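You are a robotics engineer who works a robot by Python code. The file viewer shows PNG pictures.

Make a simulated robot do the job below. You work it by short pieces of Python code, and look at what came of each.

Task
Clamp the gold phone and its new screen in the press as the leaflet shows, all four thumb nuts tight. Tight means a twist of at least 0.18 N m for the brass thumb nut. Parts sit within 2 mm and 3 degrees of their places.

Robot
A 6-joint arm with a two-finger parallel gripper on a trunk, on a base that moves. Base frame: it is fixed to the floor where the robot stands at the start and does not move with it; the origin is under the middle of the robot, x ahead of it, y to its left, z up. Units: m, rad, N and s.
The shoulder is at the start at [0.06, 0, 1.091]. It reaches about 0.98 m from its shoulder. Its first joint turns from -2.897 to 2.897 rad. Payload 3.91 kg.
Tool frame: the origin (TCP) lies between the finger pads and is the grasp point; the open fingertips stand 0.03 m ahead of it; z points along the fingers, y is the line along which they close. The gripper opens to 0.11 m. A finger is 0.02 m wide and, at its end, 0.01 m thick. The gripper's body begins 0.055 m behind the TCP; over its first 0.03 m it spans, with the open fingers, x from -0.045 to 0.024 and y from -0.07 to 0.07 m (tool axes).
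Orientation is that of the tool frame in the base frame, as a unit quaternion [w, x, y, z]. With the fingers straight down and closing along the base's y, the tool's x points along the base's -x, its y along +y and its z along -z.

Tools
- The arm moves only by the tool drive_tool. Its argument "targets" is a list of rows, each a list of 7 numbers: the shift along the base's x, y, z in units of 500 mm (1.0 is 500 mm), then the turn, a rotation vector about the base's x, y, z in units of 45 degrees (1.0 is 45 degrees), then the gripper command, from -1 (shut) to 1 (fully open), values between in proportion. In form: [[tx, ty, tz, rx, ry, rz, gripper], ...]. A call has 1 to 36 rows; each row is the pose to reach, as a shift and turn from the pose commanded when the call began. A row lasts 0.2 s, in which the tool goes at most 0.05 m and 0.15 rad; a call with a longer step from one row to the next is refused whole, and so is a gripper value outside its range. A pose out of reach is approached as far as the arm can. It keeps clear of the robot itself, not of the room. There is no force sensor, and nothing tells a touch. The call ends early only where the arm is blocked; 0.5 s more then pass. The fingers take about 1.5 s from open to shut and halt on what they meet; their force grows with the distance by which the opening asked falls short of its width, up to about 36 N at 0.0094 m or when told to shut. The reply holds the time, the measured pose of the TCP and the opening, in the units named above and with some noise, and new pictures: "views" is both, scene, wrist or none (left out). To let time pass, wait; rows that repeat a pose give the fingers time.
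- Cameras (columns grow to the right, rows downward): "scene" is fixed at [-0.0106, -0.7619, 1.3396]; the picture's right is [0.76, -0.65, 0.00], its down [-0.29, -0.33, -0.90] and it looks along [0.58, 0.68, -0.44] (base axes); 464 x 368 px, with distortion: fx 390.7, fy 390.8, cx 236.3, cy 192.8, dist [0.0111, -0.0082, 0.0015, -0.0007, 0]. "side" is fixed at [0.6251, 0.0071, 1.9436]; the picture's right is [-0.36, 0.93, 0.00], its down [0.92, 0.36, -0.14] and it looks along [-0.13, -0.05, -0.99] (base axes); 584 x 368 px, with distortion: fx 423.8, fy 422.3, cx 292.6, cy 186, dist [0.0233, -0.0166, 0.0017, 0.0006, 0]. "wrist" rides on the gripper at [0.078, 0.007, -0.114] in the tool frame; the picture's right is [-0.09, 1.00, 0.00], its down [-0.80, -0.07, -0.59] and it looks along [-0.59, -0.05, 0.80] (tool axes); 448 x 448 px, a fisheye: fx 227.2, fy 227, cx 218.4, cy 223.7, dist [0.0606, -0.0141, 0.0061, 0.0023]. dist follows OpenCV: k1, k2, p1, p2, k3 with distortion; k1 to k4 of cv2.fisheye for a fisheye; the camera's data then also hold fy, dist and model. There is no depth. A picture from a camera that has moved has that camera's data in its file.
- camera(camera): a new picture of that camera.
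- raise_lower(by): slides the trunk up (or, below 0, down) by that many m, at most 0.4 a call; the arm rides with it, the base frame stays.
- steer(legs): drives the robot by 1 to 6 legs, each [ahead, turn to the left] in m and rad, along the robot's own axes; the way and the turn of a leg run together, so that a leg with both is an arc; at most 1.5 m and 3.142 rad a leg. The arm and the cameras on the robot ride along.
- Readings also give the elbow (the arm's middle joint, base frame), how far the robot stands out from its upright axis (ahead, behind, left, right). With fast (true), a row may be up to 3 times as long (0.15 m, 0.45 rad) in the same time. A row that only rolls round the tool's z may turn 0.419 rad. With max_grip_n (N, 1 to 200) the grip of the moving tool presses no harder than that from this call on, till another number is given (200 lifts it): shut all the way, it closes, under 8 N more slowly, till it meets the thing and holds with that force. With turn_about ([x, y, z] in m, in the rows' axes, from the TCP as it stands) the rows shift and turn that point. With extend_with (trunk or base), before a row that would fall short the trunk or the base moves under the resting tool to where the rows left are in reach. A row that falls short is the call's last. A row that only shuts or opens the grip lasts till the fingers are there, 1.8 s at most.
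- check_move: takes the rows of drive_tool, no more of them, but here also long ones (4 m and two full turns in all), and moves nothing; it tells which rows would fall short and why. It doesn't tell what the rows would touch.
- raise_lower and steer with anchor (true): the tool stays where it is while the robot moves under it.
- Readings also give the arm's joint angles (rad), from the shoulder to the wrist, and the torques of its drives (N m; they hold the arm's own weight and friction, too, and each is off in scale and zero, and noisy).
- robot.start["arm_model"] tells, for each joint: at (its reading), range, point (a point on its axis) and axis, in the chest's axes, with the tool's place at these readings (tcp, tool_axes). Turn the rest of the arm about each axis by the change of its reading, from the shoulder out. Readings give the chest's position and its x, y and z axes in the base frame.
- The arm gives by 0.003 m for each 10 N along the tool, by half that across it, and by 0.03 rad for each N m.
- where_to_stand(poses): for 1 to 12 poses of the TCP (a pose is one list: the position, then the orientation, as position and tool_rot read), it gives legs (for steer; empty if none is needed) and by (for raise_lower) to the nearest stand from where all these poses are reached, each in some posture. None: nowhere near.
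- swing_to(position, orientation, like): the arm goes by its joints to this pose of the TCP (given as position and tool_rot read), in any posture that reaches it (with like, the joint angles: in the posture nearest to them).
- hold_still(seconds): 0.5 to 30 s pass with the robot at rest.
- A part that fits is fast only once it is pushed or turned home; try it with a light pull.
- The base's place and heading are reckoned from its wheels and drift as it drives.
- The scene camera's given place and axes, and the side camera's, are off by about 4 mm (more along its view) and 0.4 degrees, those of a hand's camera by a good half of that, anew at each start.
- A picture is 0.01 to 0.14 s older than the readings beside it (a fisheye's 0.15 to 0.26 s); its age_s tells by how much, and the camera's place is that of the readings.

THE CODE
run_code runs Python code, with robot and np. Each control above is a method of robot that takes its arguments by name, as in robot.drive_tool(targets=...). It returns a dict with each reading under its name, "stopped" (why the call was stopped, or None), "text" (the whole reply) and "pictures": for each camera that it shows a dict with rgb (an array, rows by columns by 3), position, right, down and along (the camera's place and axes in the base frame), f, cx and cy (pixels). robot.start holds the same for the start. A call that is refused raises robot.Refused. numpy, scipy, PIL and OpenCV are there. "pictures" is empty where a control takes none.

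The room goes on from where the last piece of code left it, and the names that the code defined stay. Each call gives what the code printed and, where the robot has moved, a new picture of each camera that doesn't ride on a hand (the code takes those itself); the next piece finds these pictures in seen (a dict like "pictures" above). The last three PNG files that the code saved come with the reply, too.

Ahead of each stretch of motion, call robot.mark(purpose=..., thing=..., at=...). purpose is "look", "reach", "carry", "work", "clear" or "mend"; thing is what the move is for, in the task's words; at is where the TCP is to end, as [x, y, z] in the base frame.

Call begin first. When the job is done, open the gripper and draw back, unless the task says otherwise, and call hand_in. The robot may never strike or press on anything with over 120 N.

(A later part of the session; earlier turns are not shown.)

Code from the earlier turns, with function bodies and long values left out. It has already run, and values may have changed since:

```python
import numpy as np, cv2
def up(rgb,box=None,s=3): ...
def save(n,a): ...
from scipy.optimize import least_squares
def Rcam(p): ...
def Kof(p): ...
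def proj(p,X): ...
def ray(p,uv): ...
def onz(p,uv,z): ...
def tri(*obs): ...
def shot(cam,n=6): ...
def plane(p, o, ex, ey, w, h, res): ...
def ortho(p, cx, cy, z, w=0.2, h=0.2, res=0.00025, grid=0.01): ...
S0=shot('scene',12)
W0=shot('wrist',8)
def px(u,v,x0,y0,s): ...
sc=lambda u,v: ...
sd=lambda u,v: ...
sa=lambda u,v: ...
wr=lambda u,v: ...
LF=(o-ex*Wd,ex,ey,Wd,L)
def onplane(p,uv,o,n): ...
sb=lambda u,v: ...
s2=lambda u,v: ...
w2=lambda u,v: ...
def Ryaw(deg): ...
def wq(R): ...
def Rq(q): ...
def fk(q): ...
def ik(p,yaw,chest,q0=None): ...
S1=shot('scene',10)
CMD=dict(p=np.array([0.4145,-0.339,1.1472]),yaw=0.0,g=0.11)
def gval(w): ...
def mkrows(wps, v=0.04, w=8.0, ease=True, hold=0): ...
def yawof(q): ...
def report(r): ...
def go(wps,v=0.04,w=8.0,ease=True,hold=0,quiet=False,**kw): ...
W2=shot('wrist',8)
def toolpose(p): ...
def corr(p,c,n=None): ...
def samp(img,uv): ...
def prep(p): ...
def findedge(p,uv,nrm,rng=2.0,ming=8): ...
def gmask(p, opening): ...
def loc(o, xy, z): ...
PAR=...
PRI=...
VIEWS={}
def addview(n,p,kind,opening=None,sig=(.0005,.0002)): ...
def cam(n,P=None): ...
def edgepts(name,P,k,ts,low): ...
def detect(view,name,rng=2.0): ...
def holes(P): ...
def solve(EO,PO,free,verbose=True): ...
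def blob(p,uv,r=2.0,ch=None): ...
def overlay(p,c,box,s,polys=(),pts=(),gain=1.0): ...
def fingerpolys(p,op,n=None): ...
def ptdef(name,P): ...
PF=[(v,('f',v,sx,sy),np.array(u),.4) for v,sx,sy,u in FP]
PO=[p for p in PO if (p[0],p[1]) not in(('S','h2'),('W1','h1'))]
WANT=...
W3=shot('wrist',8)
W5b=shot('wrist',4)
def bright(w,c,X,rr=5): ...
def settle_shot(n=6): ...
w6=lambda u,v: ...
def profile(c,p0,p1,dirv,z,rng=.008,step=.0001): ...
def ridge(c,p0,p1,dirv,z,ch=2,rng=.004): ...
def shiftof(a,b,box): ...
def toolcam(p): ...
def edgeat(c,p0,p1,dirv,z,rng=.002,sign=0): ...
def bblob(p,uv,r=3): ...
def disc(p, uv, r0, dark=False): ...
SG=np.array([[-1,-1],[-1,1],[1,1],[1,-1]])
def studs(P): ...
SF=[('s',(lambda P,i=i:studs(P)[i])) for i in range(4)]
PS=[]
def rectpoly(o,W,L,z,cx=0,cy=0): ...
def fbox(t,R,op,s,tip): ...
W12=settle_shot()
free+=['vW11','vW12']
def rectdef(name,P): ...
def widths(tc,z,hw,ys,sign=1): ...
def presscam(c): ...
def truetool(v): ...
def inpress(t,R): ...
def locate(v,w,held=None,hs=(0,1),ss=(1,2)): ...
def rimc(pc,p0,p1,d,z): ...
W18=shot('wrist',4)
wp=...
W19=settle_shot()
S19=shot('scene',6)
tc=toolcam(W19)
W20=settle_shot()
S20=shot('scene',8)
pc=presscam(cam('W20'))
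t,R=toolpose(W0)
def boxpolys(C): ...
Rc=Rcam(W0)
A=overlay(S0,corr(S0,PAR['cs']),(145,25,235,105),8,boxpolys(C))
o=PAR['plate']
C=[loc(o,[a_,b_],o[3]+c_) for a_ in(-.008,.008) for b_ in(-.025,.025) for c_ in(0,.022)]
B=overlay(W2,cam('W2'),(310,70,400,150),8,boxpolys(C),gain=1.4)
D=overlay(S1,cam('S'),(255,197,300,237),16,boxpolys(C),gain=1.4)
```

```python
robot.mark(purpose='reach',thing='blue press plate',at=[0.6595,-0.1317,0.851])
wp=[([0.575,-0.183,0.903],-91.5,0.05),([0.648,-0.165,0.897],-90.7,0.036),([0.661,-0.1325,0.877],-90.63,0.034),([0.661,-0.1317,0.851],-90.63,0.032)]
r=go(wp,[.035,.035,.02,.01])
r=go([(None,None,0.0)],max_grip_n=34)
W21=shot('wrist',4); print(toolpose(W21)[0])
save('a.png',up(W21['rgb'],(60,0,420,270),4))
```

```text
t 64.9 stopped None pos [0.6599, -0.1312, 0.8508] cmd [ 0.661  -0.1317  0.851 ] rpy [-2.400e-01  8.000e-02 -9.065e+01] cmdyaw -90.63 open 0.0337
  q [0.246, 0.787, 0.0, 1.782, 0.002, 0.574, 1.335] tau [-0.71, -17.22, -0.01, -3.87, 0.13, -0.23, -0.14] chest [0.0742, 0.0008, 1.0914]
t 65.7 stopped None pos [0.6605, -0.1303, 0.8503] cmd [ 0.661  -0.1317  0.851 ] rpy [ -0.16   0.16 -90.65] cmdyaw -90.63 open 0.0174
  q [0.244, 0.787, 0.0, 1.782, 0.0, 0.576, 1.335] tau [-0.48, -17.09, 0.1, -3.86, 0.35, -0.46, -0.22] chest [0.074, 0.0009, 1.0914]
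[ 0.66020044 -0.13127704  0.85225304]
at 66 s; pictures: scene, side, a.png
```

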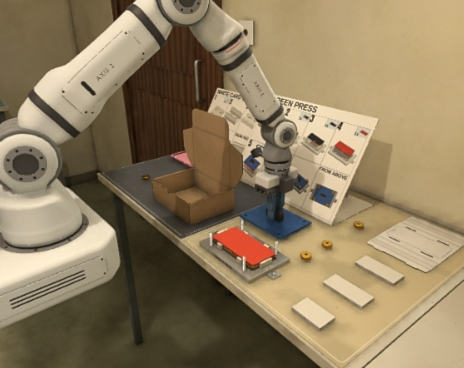

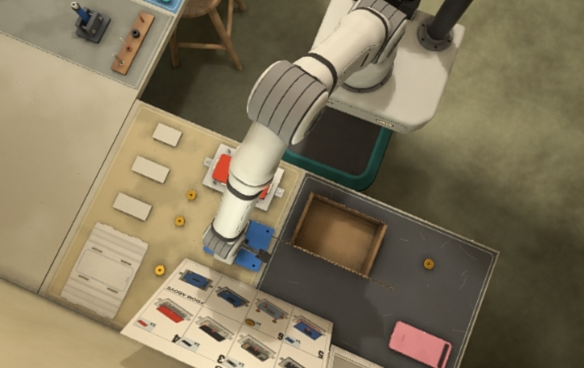

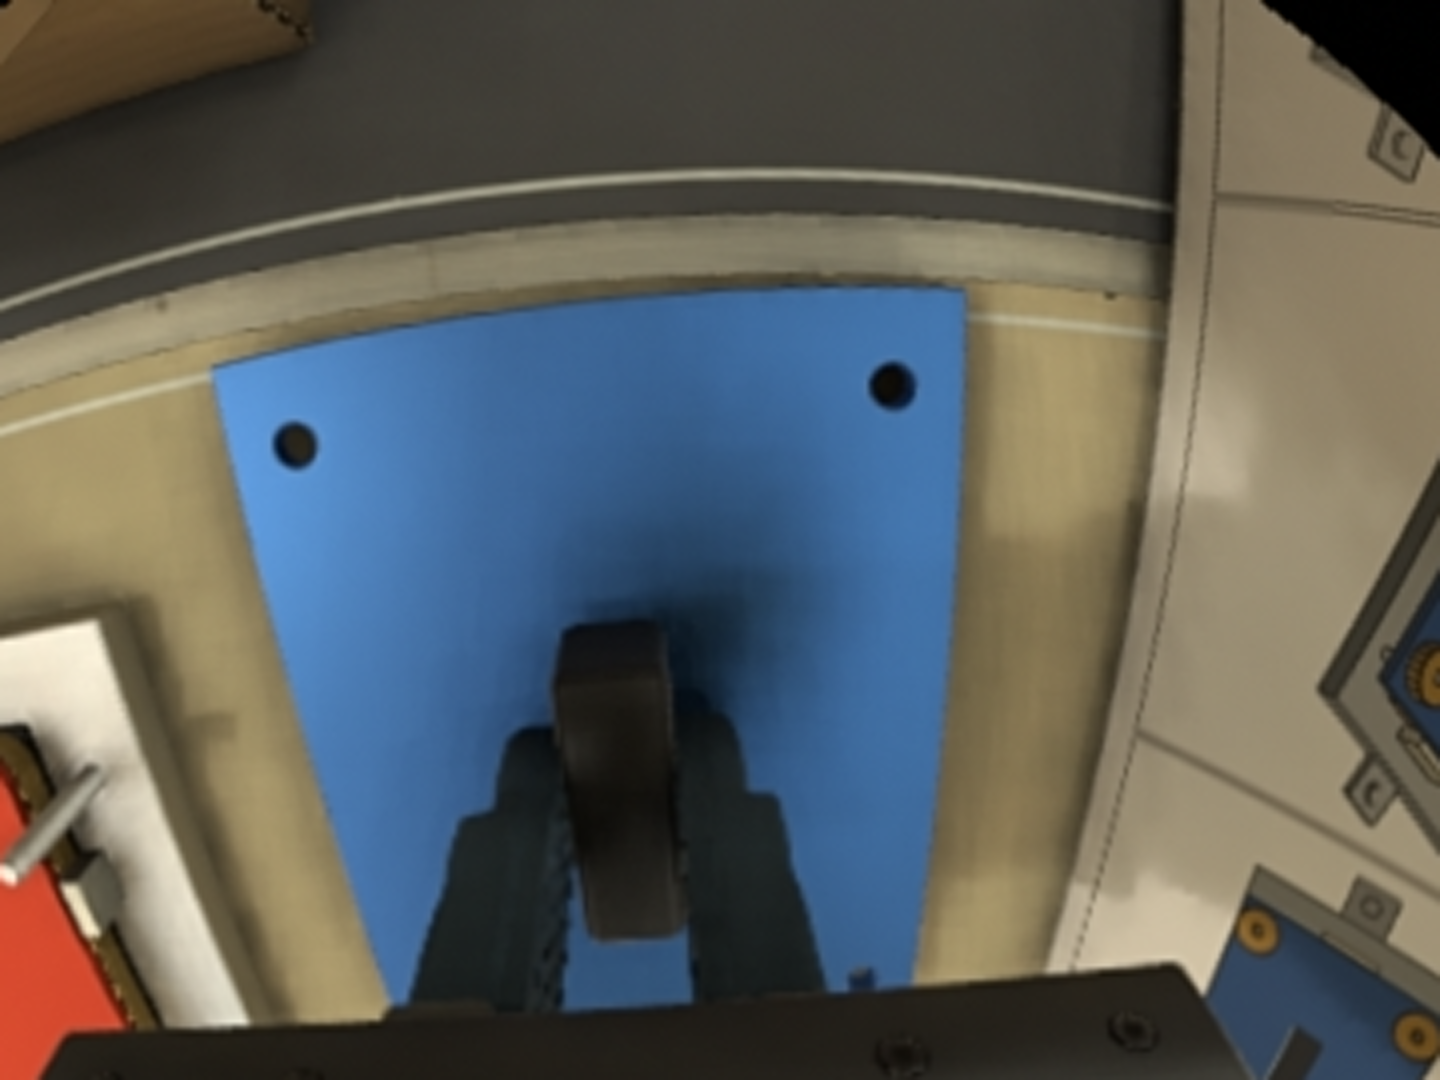

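```python
def circfit(c,X0,r0,rng=1.5,n=36,arc=None,ming=5):
    # fit a level circle at height X0[2] to its outline in camera c
    X=np.array(X0,float); a=np.linspace(0,2*np.pi,n,endpoint=False) if arc is None else np.radians(np.asarray(arc,float))
    d=np.c_[np.cos(a),np.sin(a),0*a]
    for it in range(3):
        uv=proj(c,X+r0*d); tg=proj(c,X+r0*d+1e-4*np.c_[-d[:,1],d[:,0],0*a])-uv; nr=np.c_[tg[:,1],-tg[:,0]]/np.linalg.norm(tg,axis=1)[:,None]
        e,ok=findedge(c,uv,nr,rng if it==0 else min(rng,1.3),ming); Pn=onz(c,e[ok],X[2])
        s=least_squares(lambda x:np.hypot(Pn[:,0]-x[0],Pn[:,1]-x[1])-x[2],[X[0],X[1],r0],loss='cauchy',f_scale=.00015,x_scale=.001); X[:2]=s.x[:2]; r0=s.x[2]
    return X,r0,np.median(np.abs(s.fun)),ok.sum()
def plate_in_hand(w,z=-.0366):
    tc=toolcam(w); prep(tc)
    for it in range(3):
        H=[circfit(tc,onz(tc,blob(w,proj(tc,[sx*.048,.0615,z]),6,2),z),.0036) for sx in(-1,1)]
        d=H[1][0]-H[0][0]; L=np.linalg.norm(d); z=tc['position'][2]-(tc['position'][2]-z)*.0964/L
    m=(H[0][0]+H[1][0])/2; th=np.arctan2(d[1],d[0]); cen=m[:2]-.0617*np.array([-np.sin(th),np.cos(th)])
    print('holes',[(h[0]*1000).round(2) for h in H],'r',[round(h[1]*1000,2) for h in H],'centre',(cen*1000).round(2),'yaw',np.degrees(th).round(2)); return cen,th,z
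cen,th,z=plate_in_hand(W21)
robot.mark(purpose='carry',thing='blue press plate',at=[0.4996,-0.1845,0.868])
fx,fy=0.5009-cen[0],-0.1843-cen[1]; fyaw=-91.95-np.degrees(th)
wp=[([0.661,-0.135,0.868],None,None),([0.65,-0.172,0.90],None,None),([0.58,-0.186,0.91],-91.5,None),([fx+.004,fy,0.908],fyaw,None),([fx,fy,0.896],fyaw,None)]
r=go(wp,[.01,.022,.03,.028,.007])
W22=settle_shot(); S22=shot('scene',8)
cen,th,z=plate_in_hand(W22)
save('a.png',up(W22['rgb'],(60,0,420,270),4)); save('b.png',up(S22['rgb'],(190,190,310,290),9))
```

```text
holes [array([-48.54,  61.59, -38.1 ]), array([ 47.86,  61.74, -38.1 ])] r [np.float64(3.85), np.float64(3.8)] centre [-0.24 -0.04] yaw 0.09
t 68.6 stopped None pos [0.4998, -0.1855, 0.8966] cmd [ 0.5011 -0.1843  0.896 ] rpy [-8.000e-02 -2.400e-01 -9.178e+01] cmdyaw -92.04 open 0.0174
  q [0.466, 0.499, 0.0, 2.224, -0.01, 0.419, 1.145] tau [-0.14, -14.02, 0.07, -3.73, 0.15, -0.18, -0.17] chest [0.0741, 0.0007, 1.0914]
tool [ 0.499  -0.1851  0.8972] rpy [-0.29  0.17  0.25] read [0.5001, -0.1856, 0.8968] open 0.0174 tau [-0.35, -13.81, 0.01, -3.79, 0.06, -0.17, -0.12]
holes [array([-48.  ,  61.73, -36.97]), array([ 47.6 ,  61.78, -36.97])] r [np.float64(3.96), np.float64(3.77)] centre [-0.17  0.06] yaw 0.03
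at 69 s; pictures: scene, side, a.png, b.png
```

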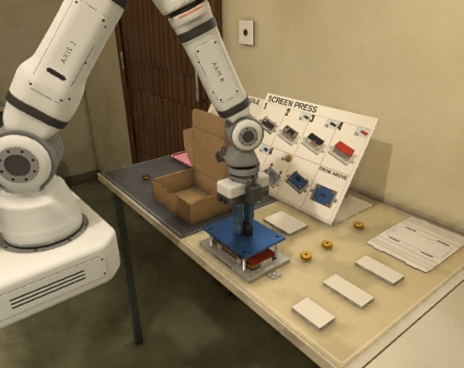

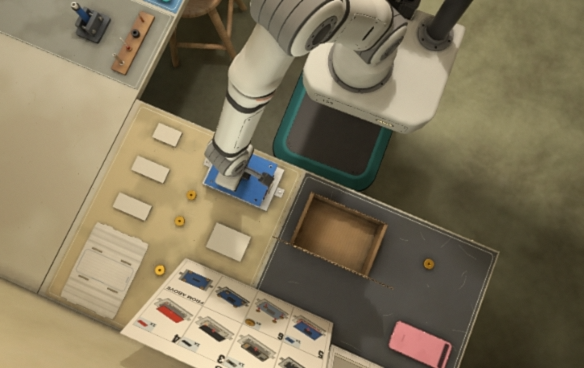

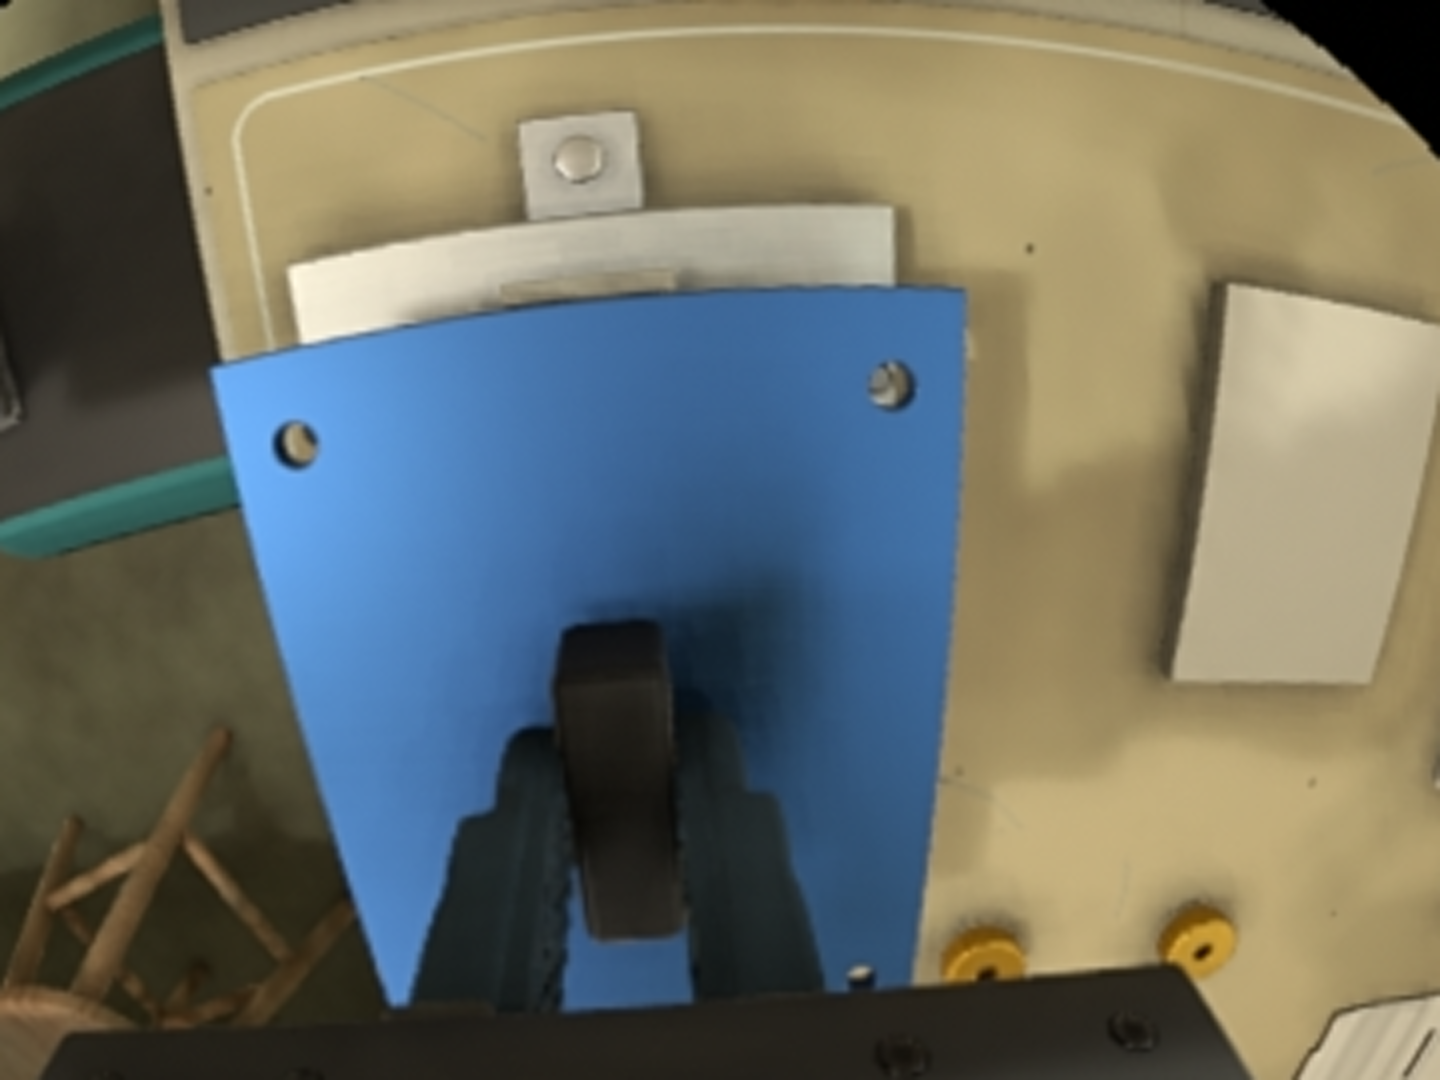

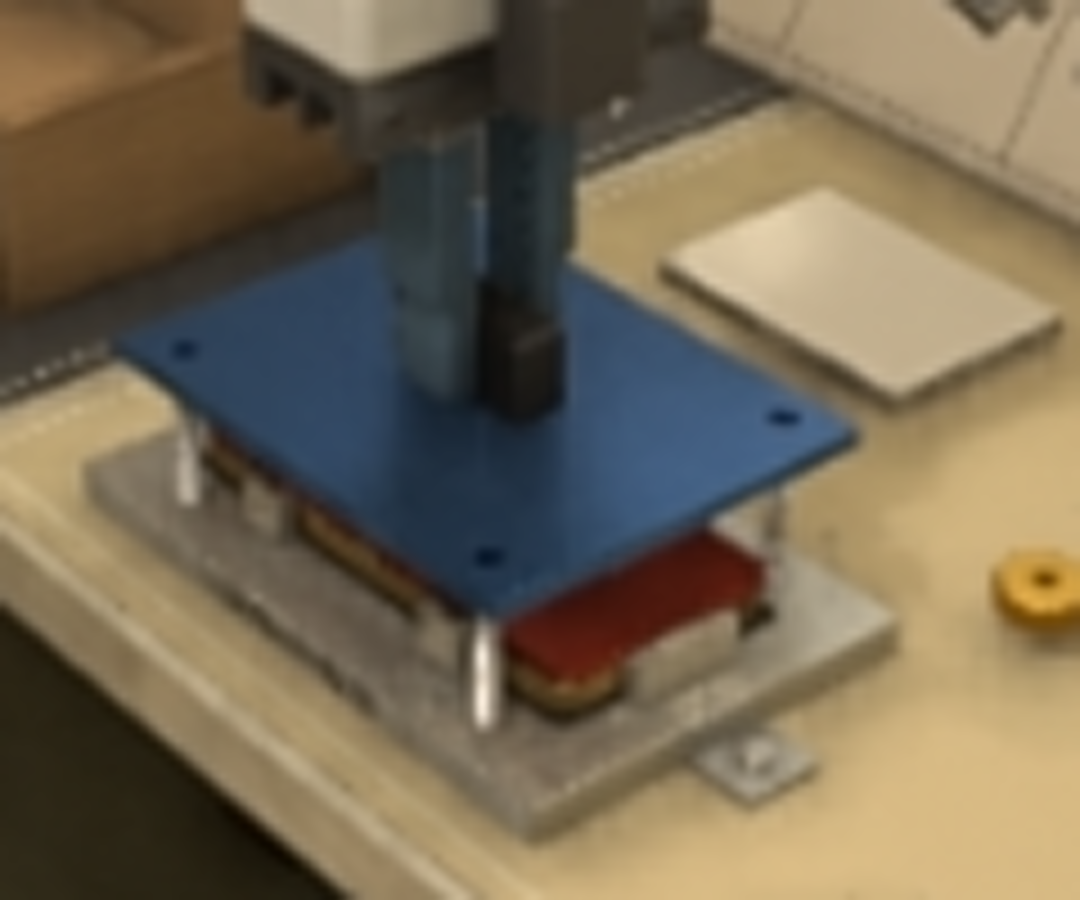

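```python
LM={}
def landmark(name,X0,views,r=2.0):
    obs=[]
    for v in views:
        c=cam(v); u=proj(c,X0); w=VIEWS[v]['p']; I=w['rgb'].astype(float).mean(-1); a,b=np.round(u).astype(int); sub=I[b-3:b+4,a-3:a+4]; j,i=np.unravel_index(sub.argmin(),sub.shape)
        obs.append(onz(c,blob(w,(a-3+i,b-3+j),r),X0[2]))
    obs=np.array(obs); print(name,obs.mean(0).round(4),(obs.std(0)*1000).round(2)); PAR[name]=obs.mean(0)
vs=['W6','W10','W11','W15','W17','W19','W20']
landmark('spA',[.5985,-.1005,.7997],vs); landmark('spB',[.4245,-.0665,.7997],vs); landmark('spC',[.705,-.2448,.7997],vs)
def darkspot(w,c,X,r=2.0):
    u=proj(c,X); I=w['rgb'].astype(float).mean(-1); a,b=np.round(u).astype(int); sub=I[b-3:b+4,a-3:a+4]; j,i=np.unravel_index(sub.argmin(),sub.shape); return blob(w,(a-3+i,b-3+j),r)
def locate2(v,w,held,lms=('spA','spB','spC')):
    addview(v,w,'cw',w['opening'],(.0015,.0008)); t,R=toolpose(w); hx,hy,hz=held
    cv2.fillConvexPoly(VIEWS[v]['mask'],cv2.convexHull(proj(cam(v),np.array([[x,y,hz] for x in np.linspace(-hx,hx,9) for y in np.linspace(-hy,hy,5)])@R.T+t).astype(np.int32)),1)
    for rng in(3,1.5):
        c=cam(v); E=detect(v,'press',rng); P=[(v,n,darkspot(w,c,PAR[n]),.2) for n in lms]
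        r_=solve(E,P,['v'+v],False)
    print(v,'corr',(PAR['v'+v]*1000).round(1),'res',[(e[2],len(x),np.median(x).round(2)) for e,x in zip(E,r_)],[x.round(1) for x in r_[len(E):]])
    p,a=inpress(*truetool(v)); print('  tool in press',(p*1000).round(2),a.round(2)); return p,a
p,a=locate2('W22',W22,(.0785,.061,.0375))
t,R=truetool('W22'); Ht=np.array([[sy*.0617,sx*.0482-.0002,.043] for sx,sy in SG])@R.T+t
print(((Ht-studs(PAR))*1000).round(2))
cS=corr(S22,PAR['cs'])
for i in(0,1,3):
    X=Ht[i]+[0,0,.0055]; print(i,(blob(S22,proj(cS,X),2.2,2)-proj(cS,X)).round(2))
```

```text
spA [ 0.5972 -0.1002  0.7997] [0.14 0.4  0.  ]
spB [ 0.4244 -0.0659  0.7997] [0.07 0.06 0.  ]
spC [ 0.7047 -0.2442  0.7997] [0.14 0.19 0.  ]
W22 corr [-0.5  0.8  0.2  0.8  0.4 -0.6] res [(0, 3, np.float64(0.03)), (1, 3, np.float64(0.07)), (2, 29, np.float64(-0.08))] [array([ 0.2, -0.1]), array([ 0.2, -0. ]), array([-0.1, -0. ])]
  tool in press [ 3.5000e-01 -1.4000e-01  8.9659e+02] [-0.27  0.11  0.18]
[[ 0.34 -0.57  7.04]
 [-0.03 -0.42  6.47]
 [-0.24 -0.11  6.28]
 [ 0.14 -0.26  6.85]]
0 [0.12 0.25]
1 [0.05 0.44]
3 [0.08 0.09]
at 69 s; pictures: none, as the robot has not moved
```

```python
r=go([(CMD['p']+[0,.0004,-.008],-92.1,None),([CMD['p'][0],CMD['p'][1]+.0004,0.8668],-92.1,None)],v=[.003,.005])
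W23=settle_shot(); S23=shot('scene',8)
p,a=locate2('W23',W23,(.0785,.061,.0375))
save('a.png',up(W23['rgb'],(60,0,420,270),4)); save('b.png',up(S23['rgb'],(190,190,310,290),9))
```

```text
t 70.8 stopped None pos [0.5002, -0.1833, 0.8695] cmd [ 0.5011 -0.1839  0.8668] rpy [ 8.000e-02  8.000e-02 -9.194e+01] cmdyaw -92.1 open 0.0174
  q [0.466, 0.565, 0.0, 2.222, 0.002, 0.354, 1.138] tau [-0.72, -11.63, 0.07, -2.52, 0.2, -0.18, -0.14] chest [0.0737, 0.0009, 1.0915]
tool [ 0.4987 -0.1841  0.8699] rpy [0.08 0.03 0.11] read [0.5003, -0.1833, 0.8695] open 0.0174 tau [-0.64, -12.34, 0.08, -2.54, 0.07, -0.29, -0.13]
W23 corr [-0.5  1.   1.1  1.3  0.4 -0.5] res [(0, 3, np.float64(-0.04)), (1, 3, np.float64(0.0)), (2, 29, np.float64(-0.09))] [array([ 0.1, -0.1]), array([ 0.2, -0. ]), array([-0.1,  0. ])]
  tool in press [4.6000e-01 8.4000e-01 8.6936e+02] [ 0.11 -0.02 -0.08]
at 71 s; pictures: scene, side, a.png, b.png
```

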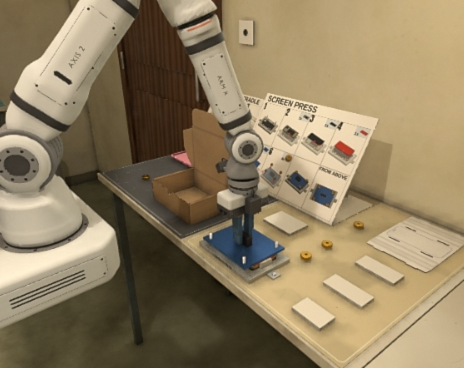

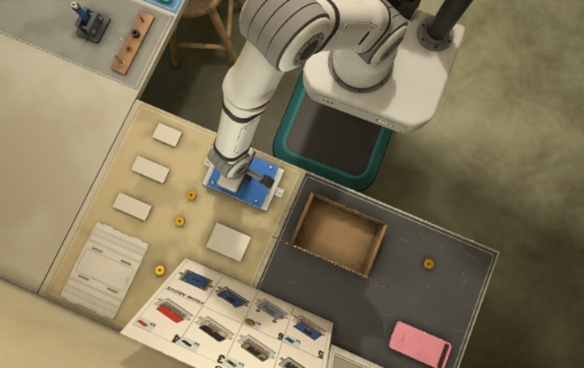

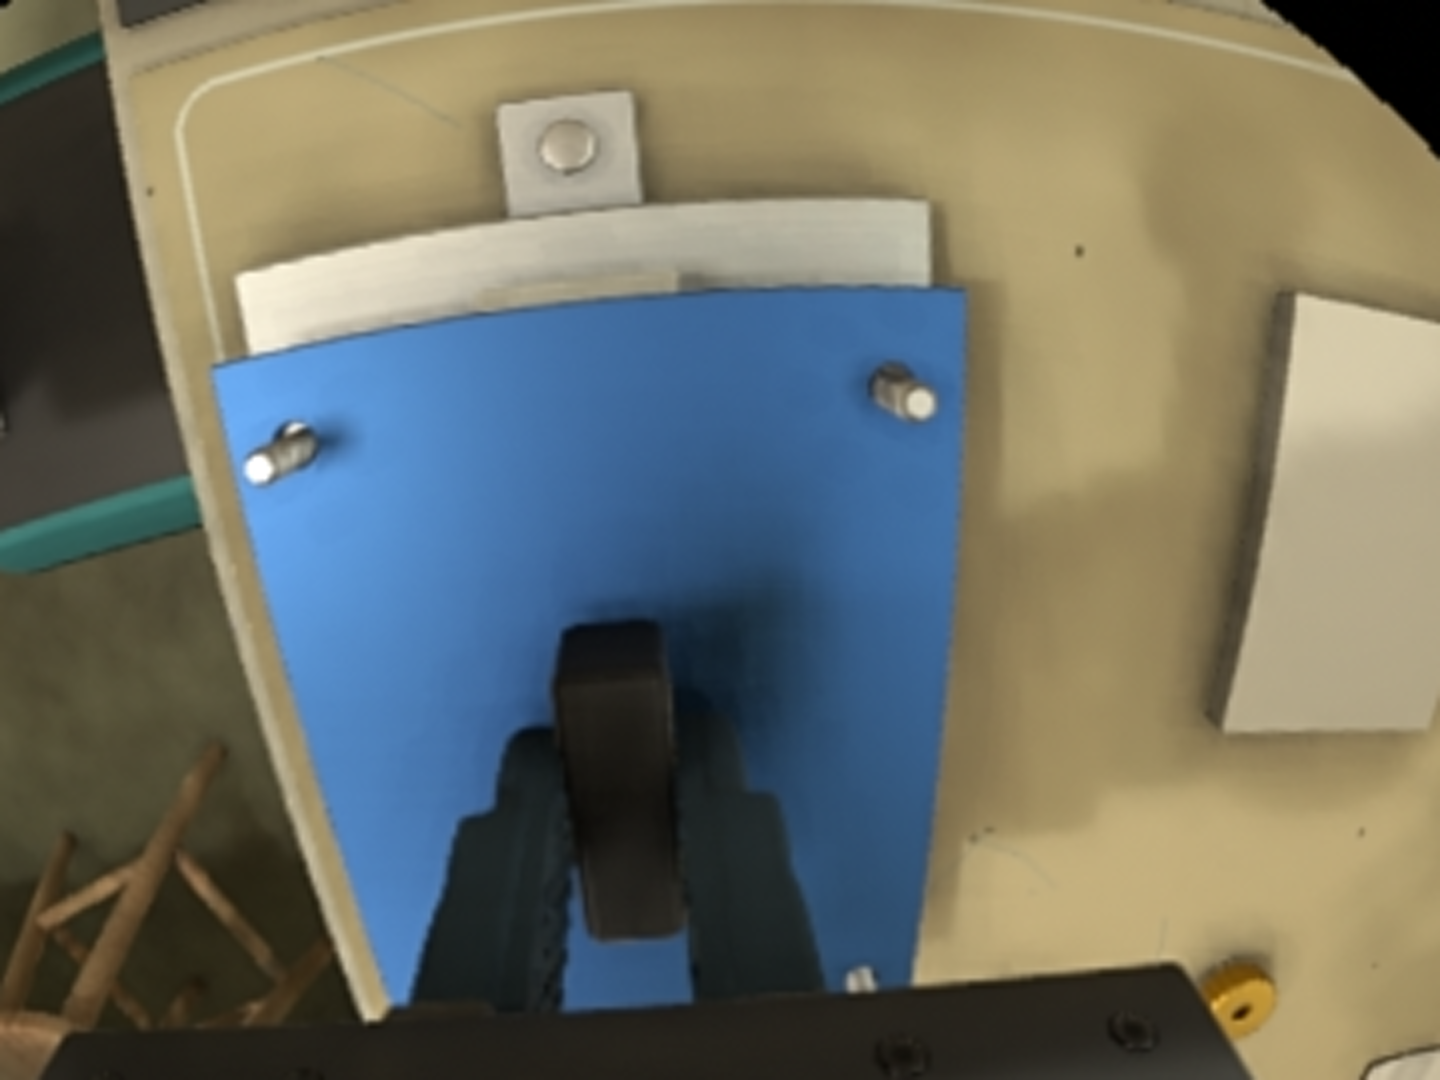

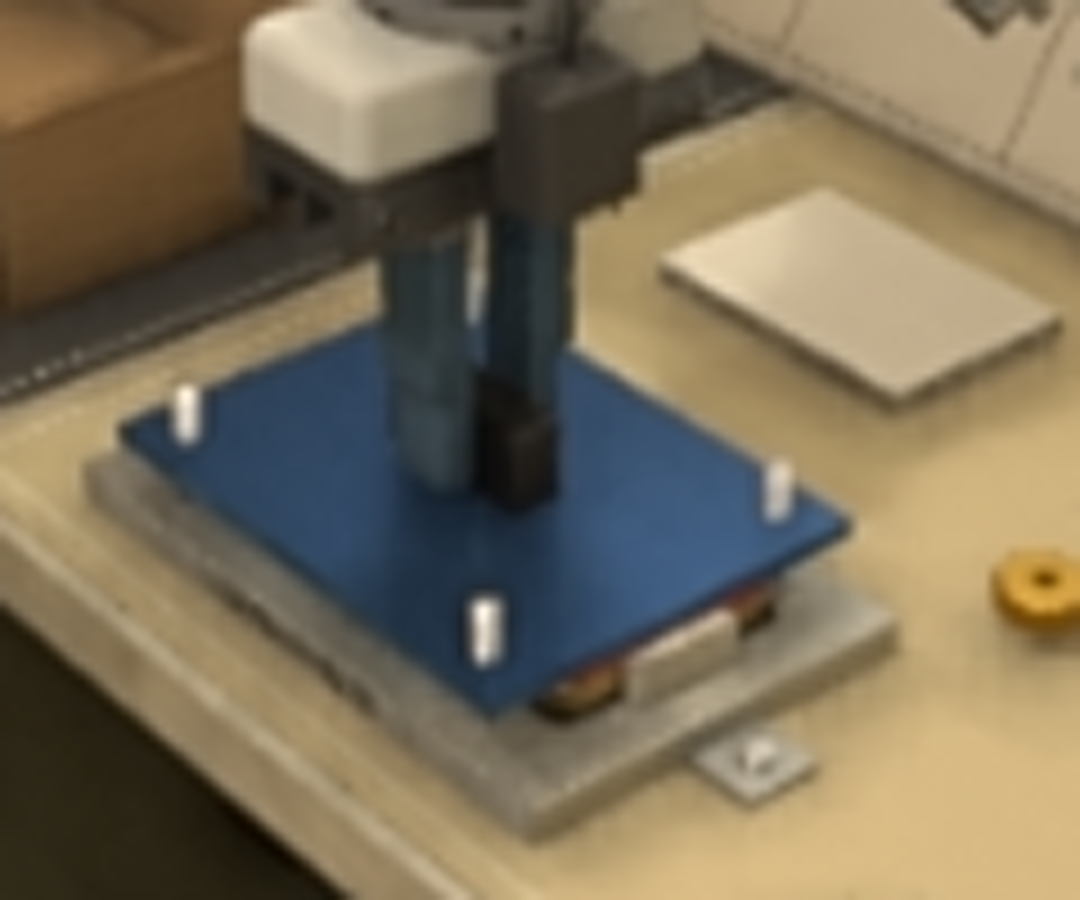

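```python
def crop(p,c,X,h,s,gain=1.3):
    u=np.round(proj(c,X)).astype(int); I=cv2.copyMakeBorder(p['rgb'],h,h,h,h,cv2.BORDER_CONSTANT); im=up(I,(u[0],u[1],u[0]+2*h,u[1]+2*h),s)
    return (255*(im/255.)**(1/gain)).astype(np.uint8)
Sx=shot('scene',20)
ims=[crop(Sx,cam('S'),PAR['n1']-[0,0,.005],12,16),crop(W12,cam('W12'),PAR['n1']-[0,.005,.005],24,8),crop(W22,cam('W22'),PAR['n2']-[0,0,.005],16,12)]
ims2=[crop(W2,cam('W2'),PAR['n3']-[0,0,.005],12,16),crop(W3,cam('W3'),PAR['n4']-[0,0,.005],24,8),crop(W18,corr(W18,PAR['cw']),PAR['n2']-[0,.005,.005],32,6)]
ims3=[crop(W5b,cam('W5'),PAR['n4']-[0,0,.005],32,6),up(W21['rgb'],(390,130,448,188),384/58),up(W22['rgb'],(390,100,448,158),384/58)]
save('a.png',np.vstack([np.hstack(ims),np.hstack(ims2),np.hstack([i[:384,:384] for i in ims3])]))
save('b.png',up(W21['rgb'],(330,60,448,330),5))
A=plane(corr(Sx,PAR['cs']),*LF,.0003); save('c.png',A)
```

```text
at 71 s; pictures: a.png, b.png, c.png
```

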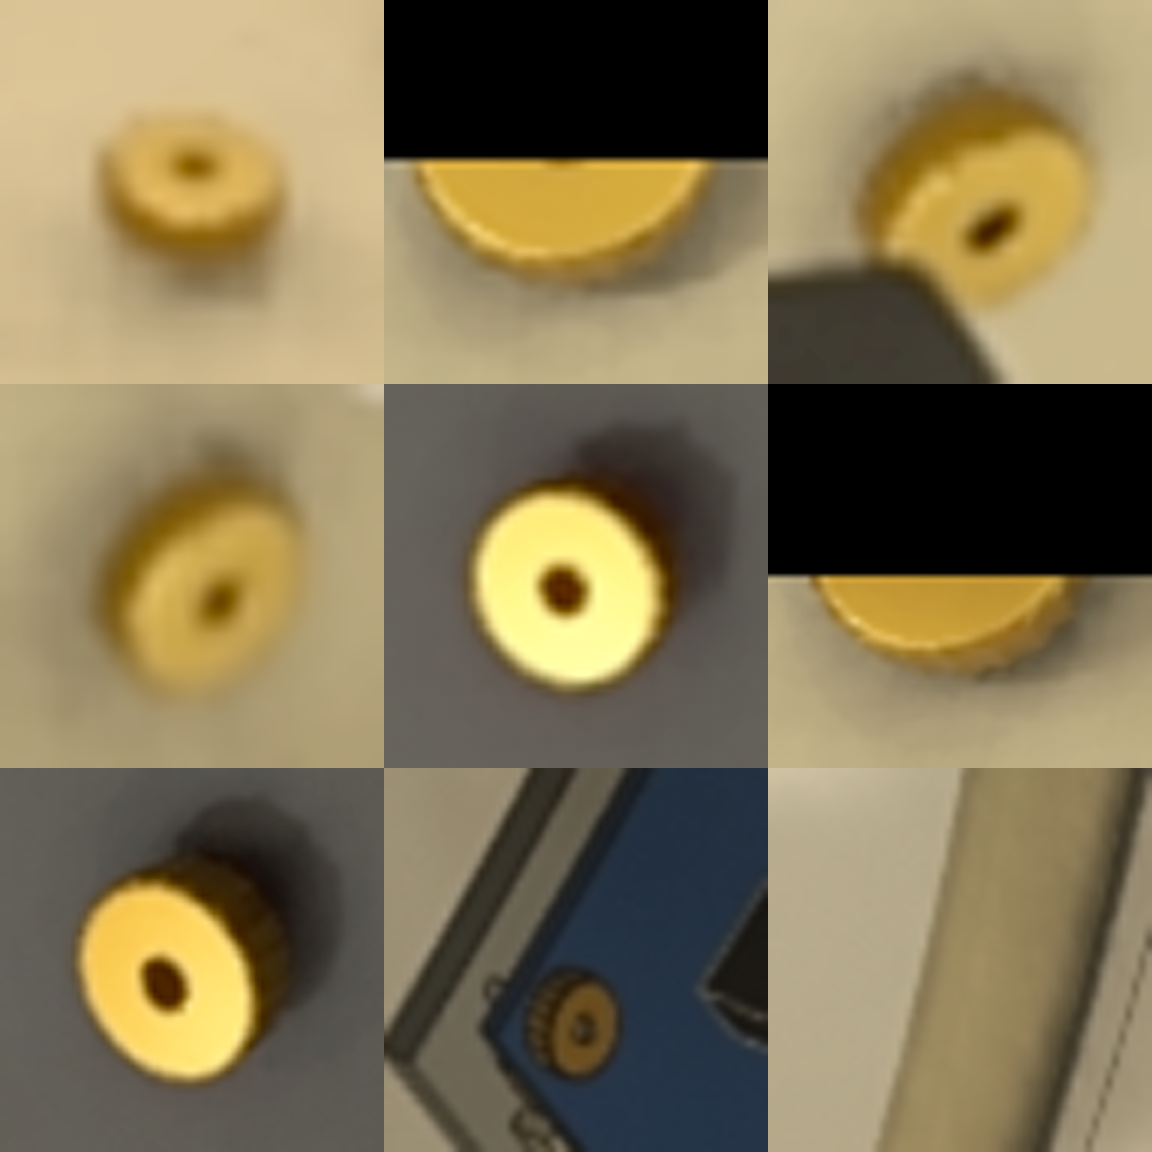

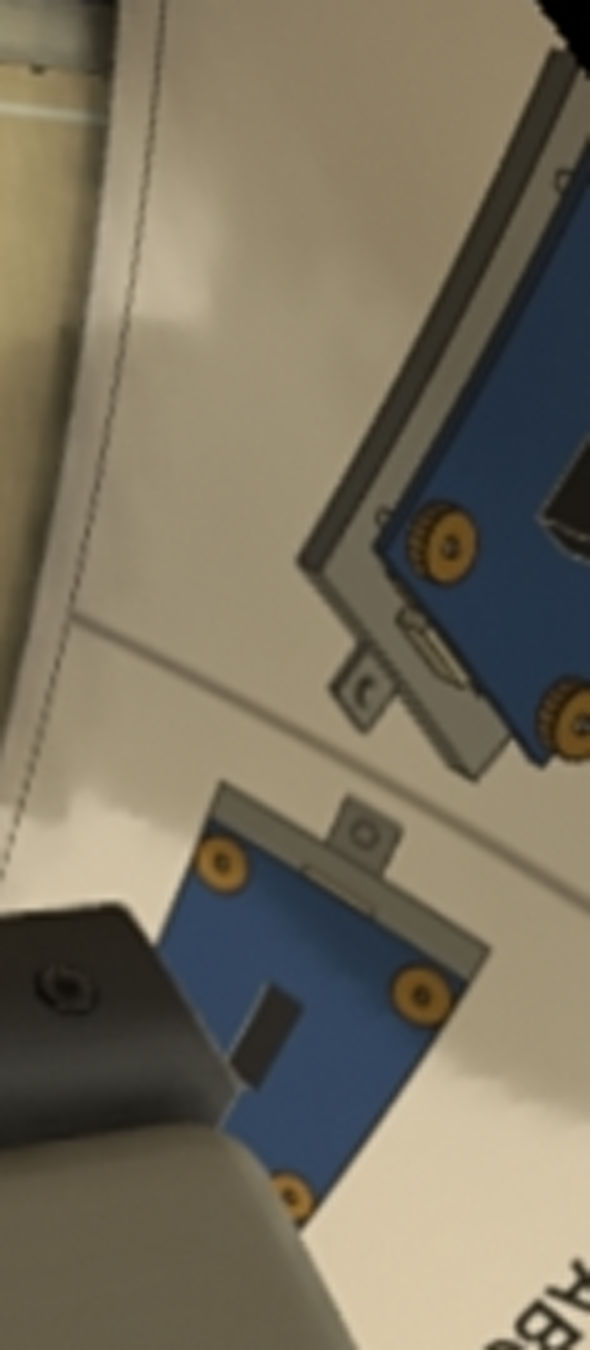

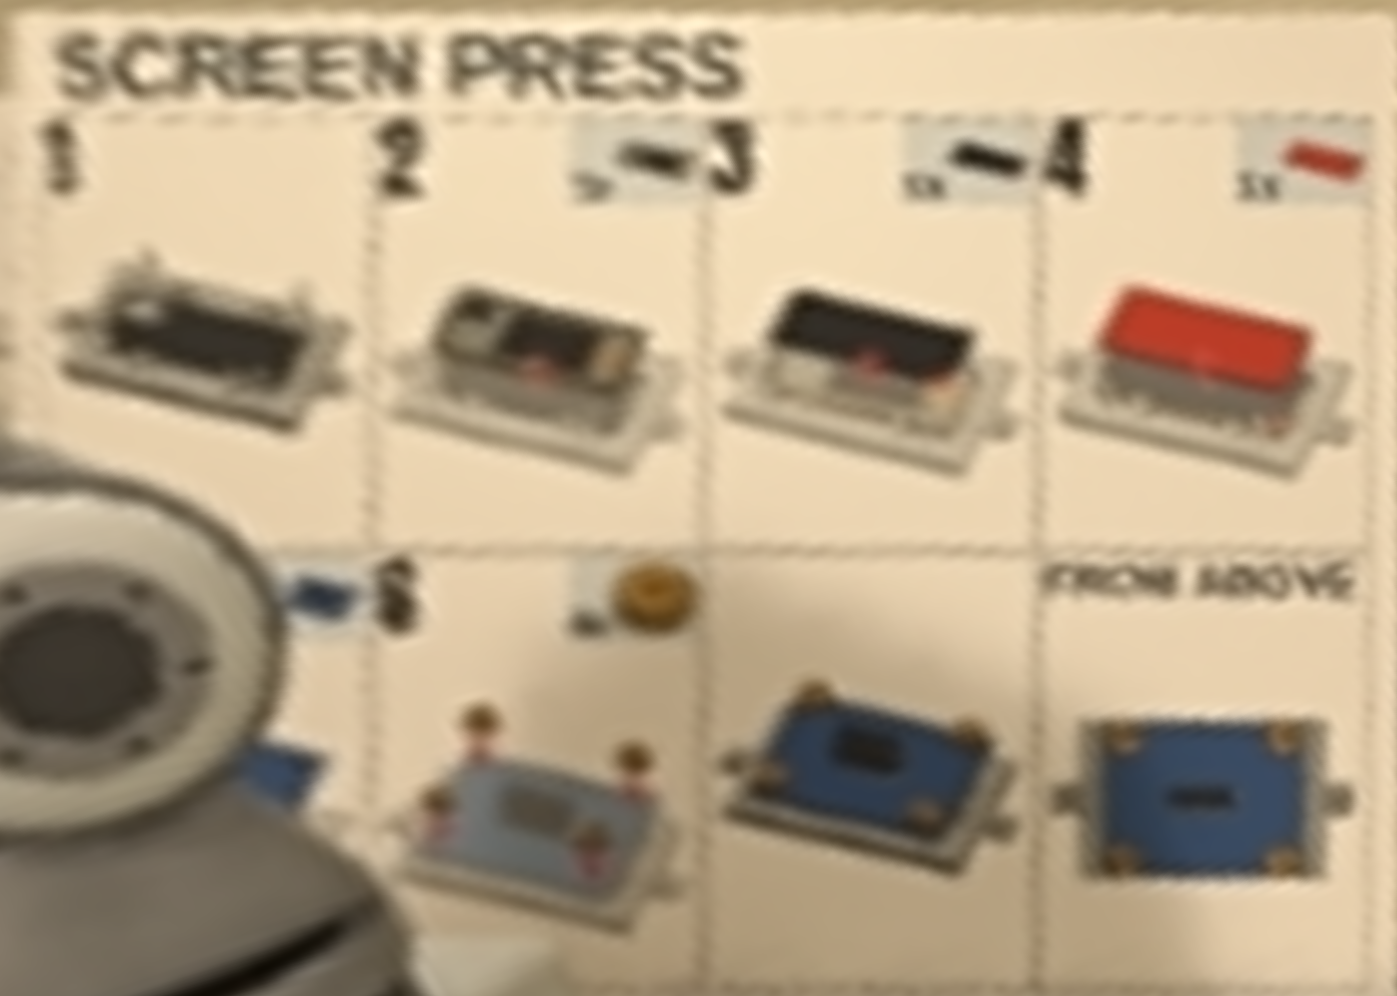

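```python
robot.mark(purpose='clear',thing='blue press plate',at=[0.5,-0.184,0.895])
r=go([(CMD['p']+[0,0,.0015],None,0.034)],hold=1,quiet=True)
robot.mark(purpose='reach',thing='brass thumb nut',at=[0.5956,-0.2954,0.836])
wp=[([0.5015,-0.1845,0.895],-90,None),([0.55,-0.24,0.905],-45,0.038),([0.593,-0.291,0.885],5,None),([0.597,-0.2954,0.866],15,None)]
r=go(wp,[.015,.03,.03,.015])
W24=settle_shot(); S24=shot('scene',8); T24=shot('side',8)
save('a.png',up(W24['rgb'],(60,0,420,270),4)); save('b.png',up(S24['rgb'],(190,190,340,290),8))
```

```text
t 76.3 stopped None pos [0.5956, -0.2959, 0.8653] cmd [ 0.597  -0.2954  0.866 ] rpy [ 0.24  0.08 14.82] cmdyaw 15.0 open 0.0376
  q [0.571, 0.77, 0.0, 1.761, 0.003, 0.613, -0.836] tau [-0.17, -17.03, -0.02, -4.2, -0.04, -0.14, -0.1] chest [0.074, 0.0008, 1.0914]
tool [ 0.595  -0.2953  0.8663] rpy [ 0.11  0.02 -0.13] read [0.5955, -0.2958, 0.8652] open 0.0376 tau [-0.38, -17.16, 0.04, -4.01, 0.03, -0.19, -0.1]
at 77 s; pictures: scene, side, a.png, b.png
```

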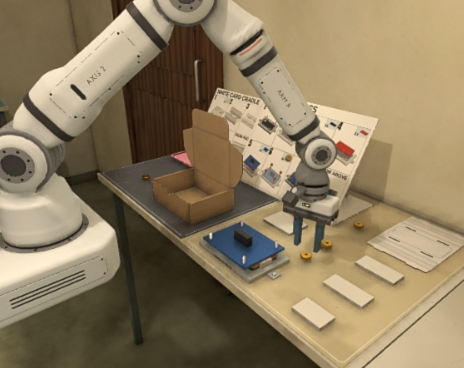

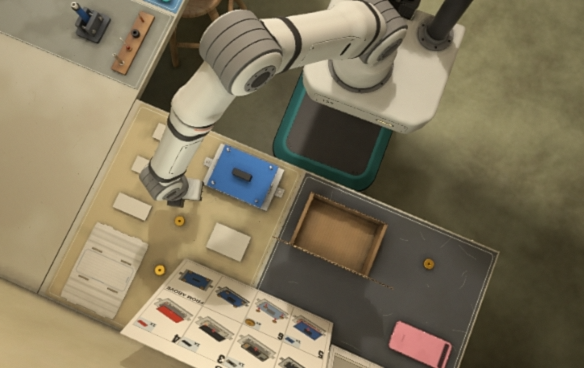

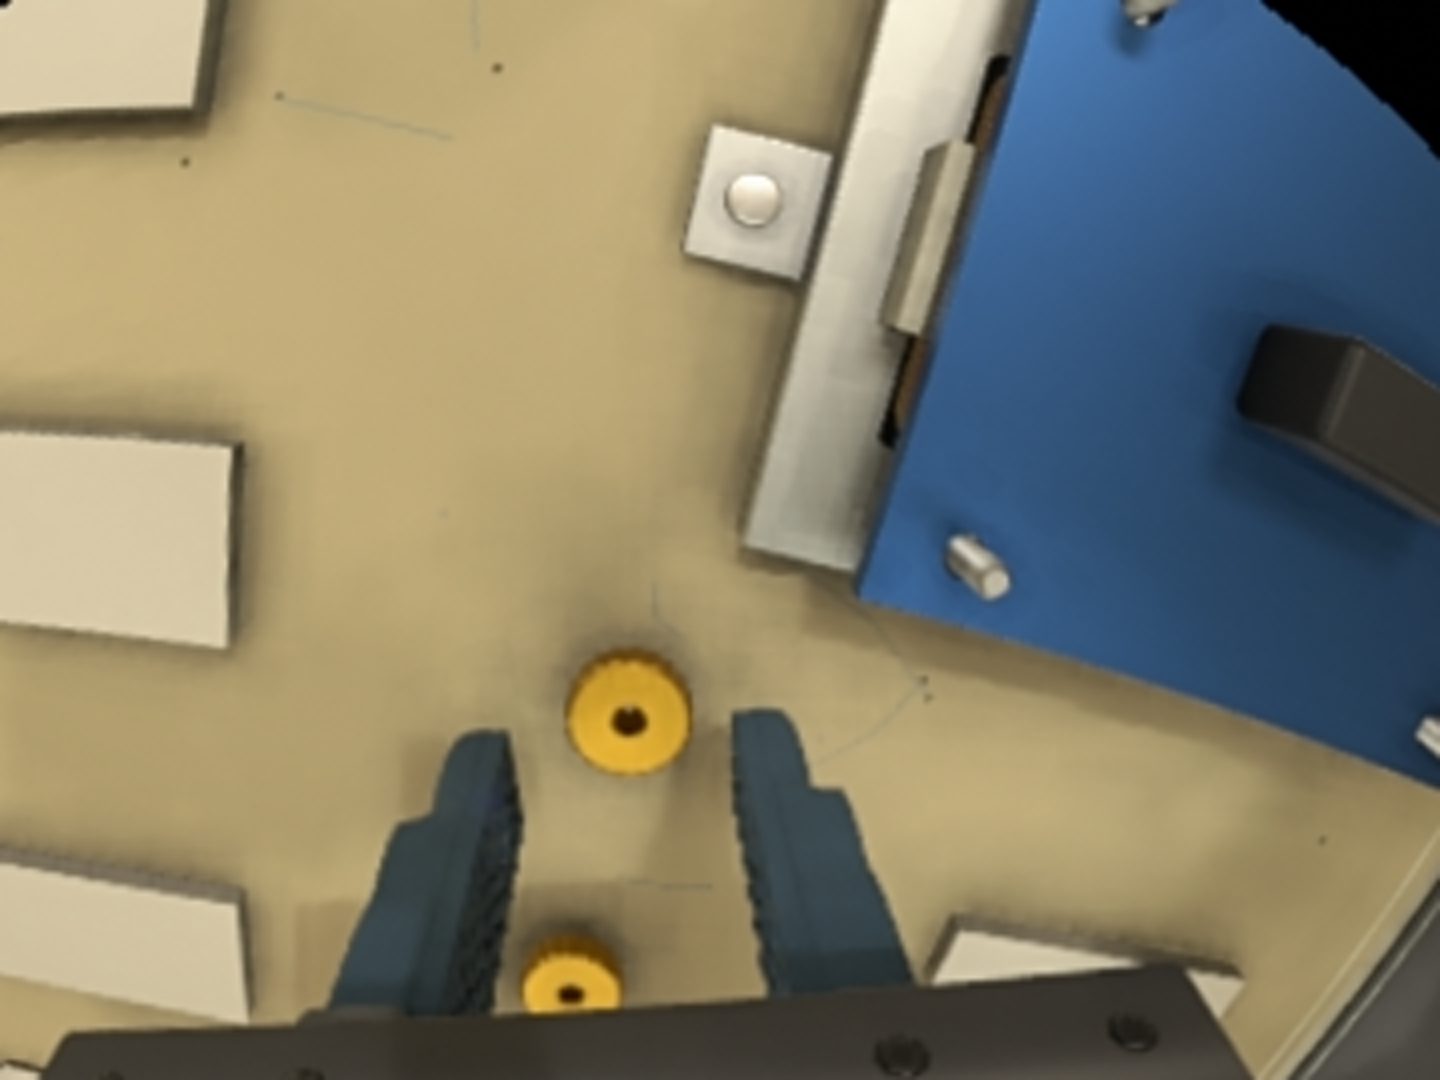

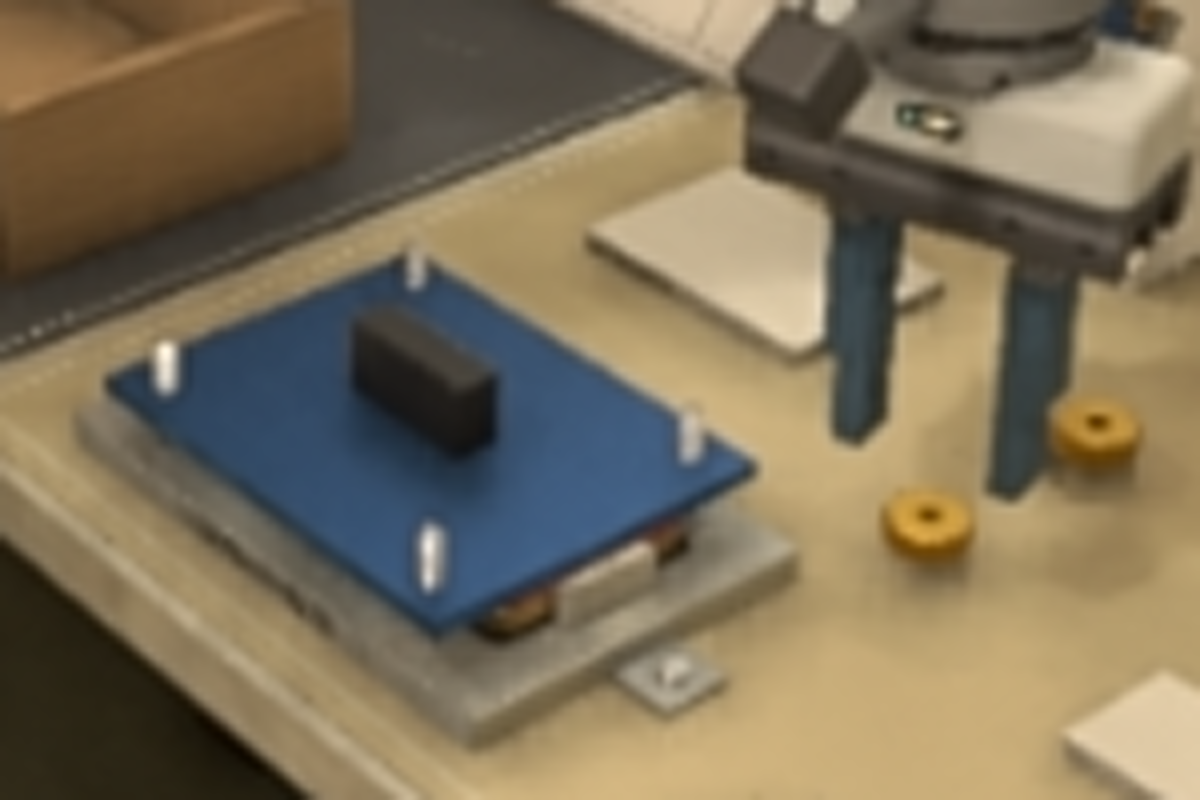

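```python
addview('W24',W24,'cw',.0376,(.0012,.0007))
c=cam('W24')
X,rr,e,n=circfit(c,onz(c,w6(629,720),.8128),.003); print('hole',X,rr,e,n); PO.append(('W24','n1',proj(c,X),.25))
print('outline far',circfit(c,X,.012,arc=np.linspace(-75,105,25)))
X2,rr,e,n=circfit(c,onz(c,w6(571,993),.8128),.003); print('hole2',X2,rr); PO.append(('W24','n2',proj(c,X2),.3))
uv,rr=disc(W24,w6(993,583),3.3); print(uv-w6(993,583),rr); PS.append(('W24',SF[3],uv,.3))
M=VIEWS['W24']['mask']; o=PAR['press']
cv2.fillConvexPoly(M,cv2.convexHull(proj(c,loc(o,np.array([[x,y] for x in np.linspace(-.063,.063,7) for y in np.linspace(-.08,.08,9)]),.832)).astype(np.int32)),1)
PO.append(('W22','n2',proj(cam('W22'),circfit(cam('W22'),PAR['n2'],.003)[0]),.3))
for v in('W6','W10','W11','W20','W22','W23'):
    for n in('spA','spB','spC'): PO.append((v,n,darkspot(VIEWS[v]['p'],cam(v),PAR[n]),.25))
PO.append(('W2','spA',darkspot(W2,cam('W2'),PAR['spA'],1.6),.3)); PO.append(('W2','spC',darkspot(W2,cam('W2'),PAR['spC'],1.6),.3))
for nm,a,b in [('spD',(497,68),(73,422)),('spE',(185,162),(244,618)),('spF',(279,96),(167,567))]:
    ua=blob(W24,w6(*a),2); ub=blob(W12,w6(*b),2); PAR[nm]=tri((c,ua),(cam('W12'),ub))[0]; print(nm,PAR[nm]); PO+=[('W24',nm,ua,.2),('W12',nm,ub,.2)]
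WANT.update(W24='press block',W20='press',W22='press',W23='press')
free+=['vW24','vW20','vW22','vW23','spA','spB','spC','spD','spE','spF']
for v in('W5','W6','W10','W11','W12'): PRI['v'+v]=(np.zeros(6),np.r_[[.0012]*3,[.0007]*3])
PO=[p for p in PO if not(p[0]=='W6' and p[1]=='h3')]
for rng in(2.5,1.5):
    EO=sum([detect(v,n,rng) for v,ns in WANT.items() for n in ns.split()],[])
    r_=solve(EO,PO+PF+PS,free,False)
for k in('cw','press','stud','n1','n2','n3','n4','vW24','vW12','vW22','spA','spD','spE','fing'): print(k,(PAR[k]*1000).round(1))
print([(p[0],p[1] if isinstance(p[1],str) else p[1][0],x.round(1)) for p,x in zip(PO+PF+PS,r_[len(EO):]) if abs(x).max()>.4])
print(studs(PAR).round(4)); t,R=truetool('W24'); print(t,CMD['p'])
```

```text
hole [ 0.59710724 -0.294201    0.8128    ] 0.003401176761293693 7.450850339124323e-05 33
outline far (array([ 0.59695512, -0.29415589,  0.8128    ]), np.float64(0.011795662094626333), np.float64(7.654066540657006e-05), np.int64(25))
hole2 [ 0.67252183 -0.29577894  0.8128    ] 0.003096069898350662
[0.59919095 0.13200344] 3.1758074376282277
spD [ 0.47931631 -0.33806478  0.79934441]
spE [ 0.49911303 -0.39330287  0.80042198]
spF [ 0.48683825 -0.37610098  0.80035577]
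cw [ 2.  -5.3 -0.2  0.8 -0.3  2.1]
press [ 499.4 -184.2  -34.3  812.1  121.2  188.1]
stud [ 96.6 122.7  35.7]
n1 [ 595.5 -295.   813.8]
n2 [ 670.9 -296.4  813.4]
n3 [ 806.4 -293.4  813.6]
n4 [538.3 354.9 812.4]
vW24 [ 0.2 -0.2 -0.1 -0.7 -0.6 -0.7]
vW12 [ 0.1 -0.5  0.4 -0.2  0.3  0.5]
vW22 [ 0.6  1.  -0.6  0.4  0.8 -0.7]
spA [ 582.4 -100.3  834.3]
spD [ 478.7 -338.2  800.4]
spE [ 498.3 -393.4  800.9]
fing [29.8  9.1  0.7]
[('S', 'n4', array([0.1, 0.4])), ('W11', 'h0', array([ 0.5, -0.2])), ('W11', 'h1', array([ 0.5, -0.7])), ('W6', 'spA', array([0.9, 0.9])), ('W10', 'spA', array([ 1.3, -1.6])), ('W11', 'spA', array([-1.8,  2.3])), ('W11', 'spB', array([-0.1, -0.5])), ('W11', 'spC', array([ 0.7, -0.3])), ('W20', 'spA', array([ 0.1, -0.7])), ('W22', 'spA', array([-0.3, -0.8])), ('W23', 'spA', array([ 1., -1.])), ('W23', 'spC', array([-0.8,  0.1])), ('W2', 'spA', array([-2.5,  0.7])), ('W1', 'f', array([-0.4,  0.4])), ('W10', 's', array([-0.2,  0.4])), ('W2', 's', array([0.4, 0.5])), ('S', 's', array([-0.4, -0.9])), ('W11', 's', array([ 0.4, -0.5]))]
[[ 0.4491 -0.2438  0.8478]
 [ 0.4533 -0.1212  0.8478]
 [ 0.5498 -0.1245  0.8478]
 [ 0.5456 -0.2471  0.8478]]
[ 0.59431974 -0.29594318  0.86559065] [ 0.597  -0.2954  0.866 ]
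at 77 s; pictures: none, as the robot has not moved
```

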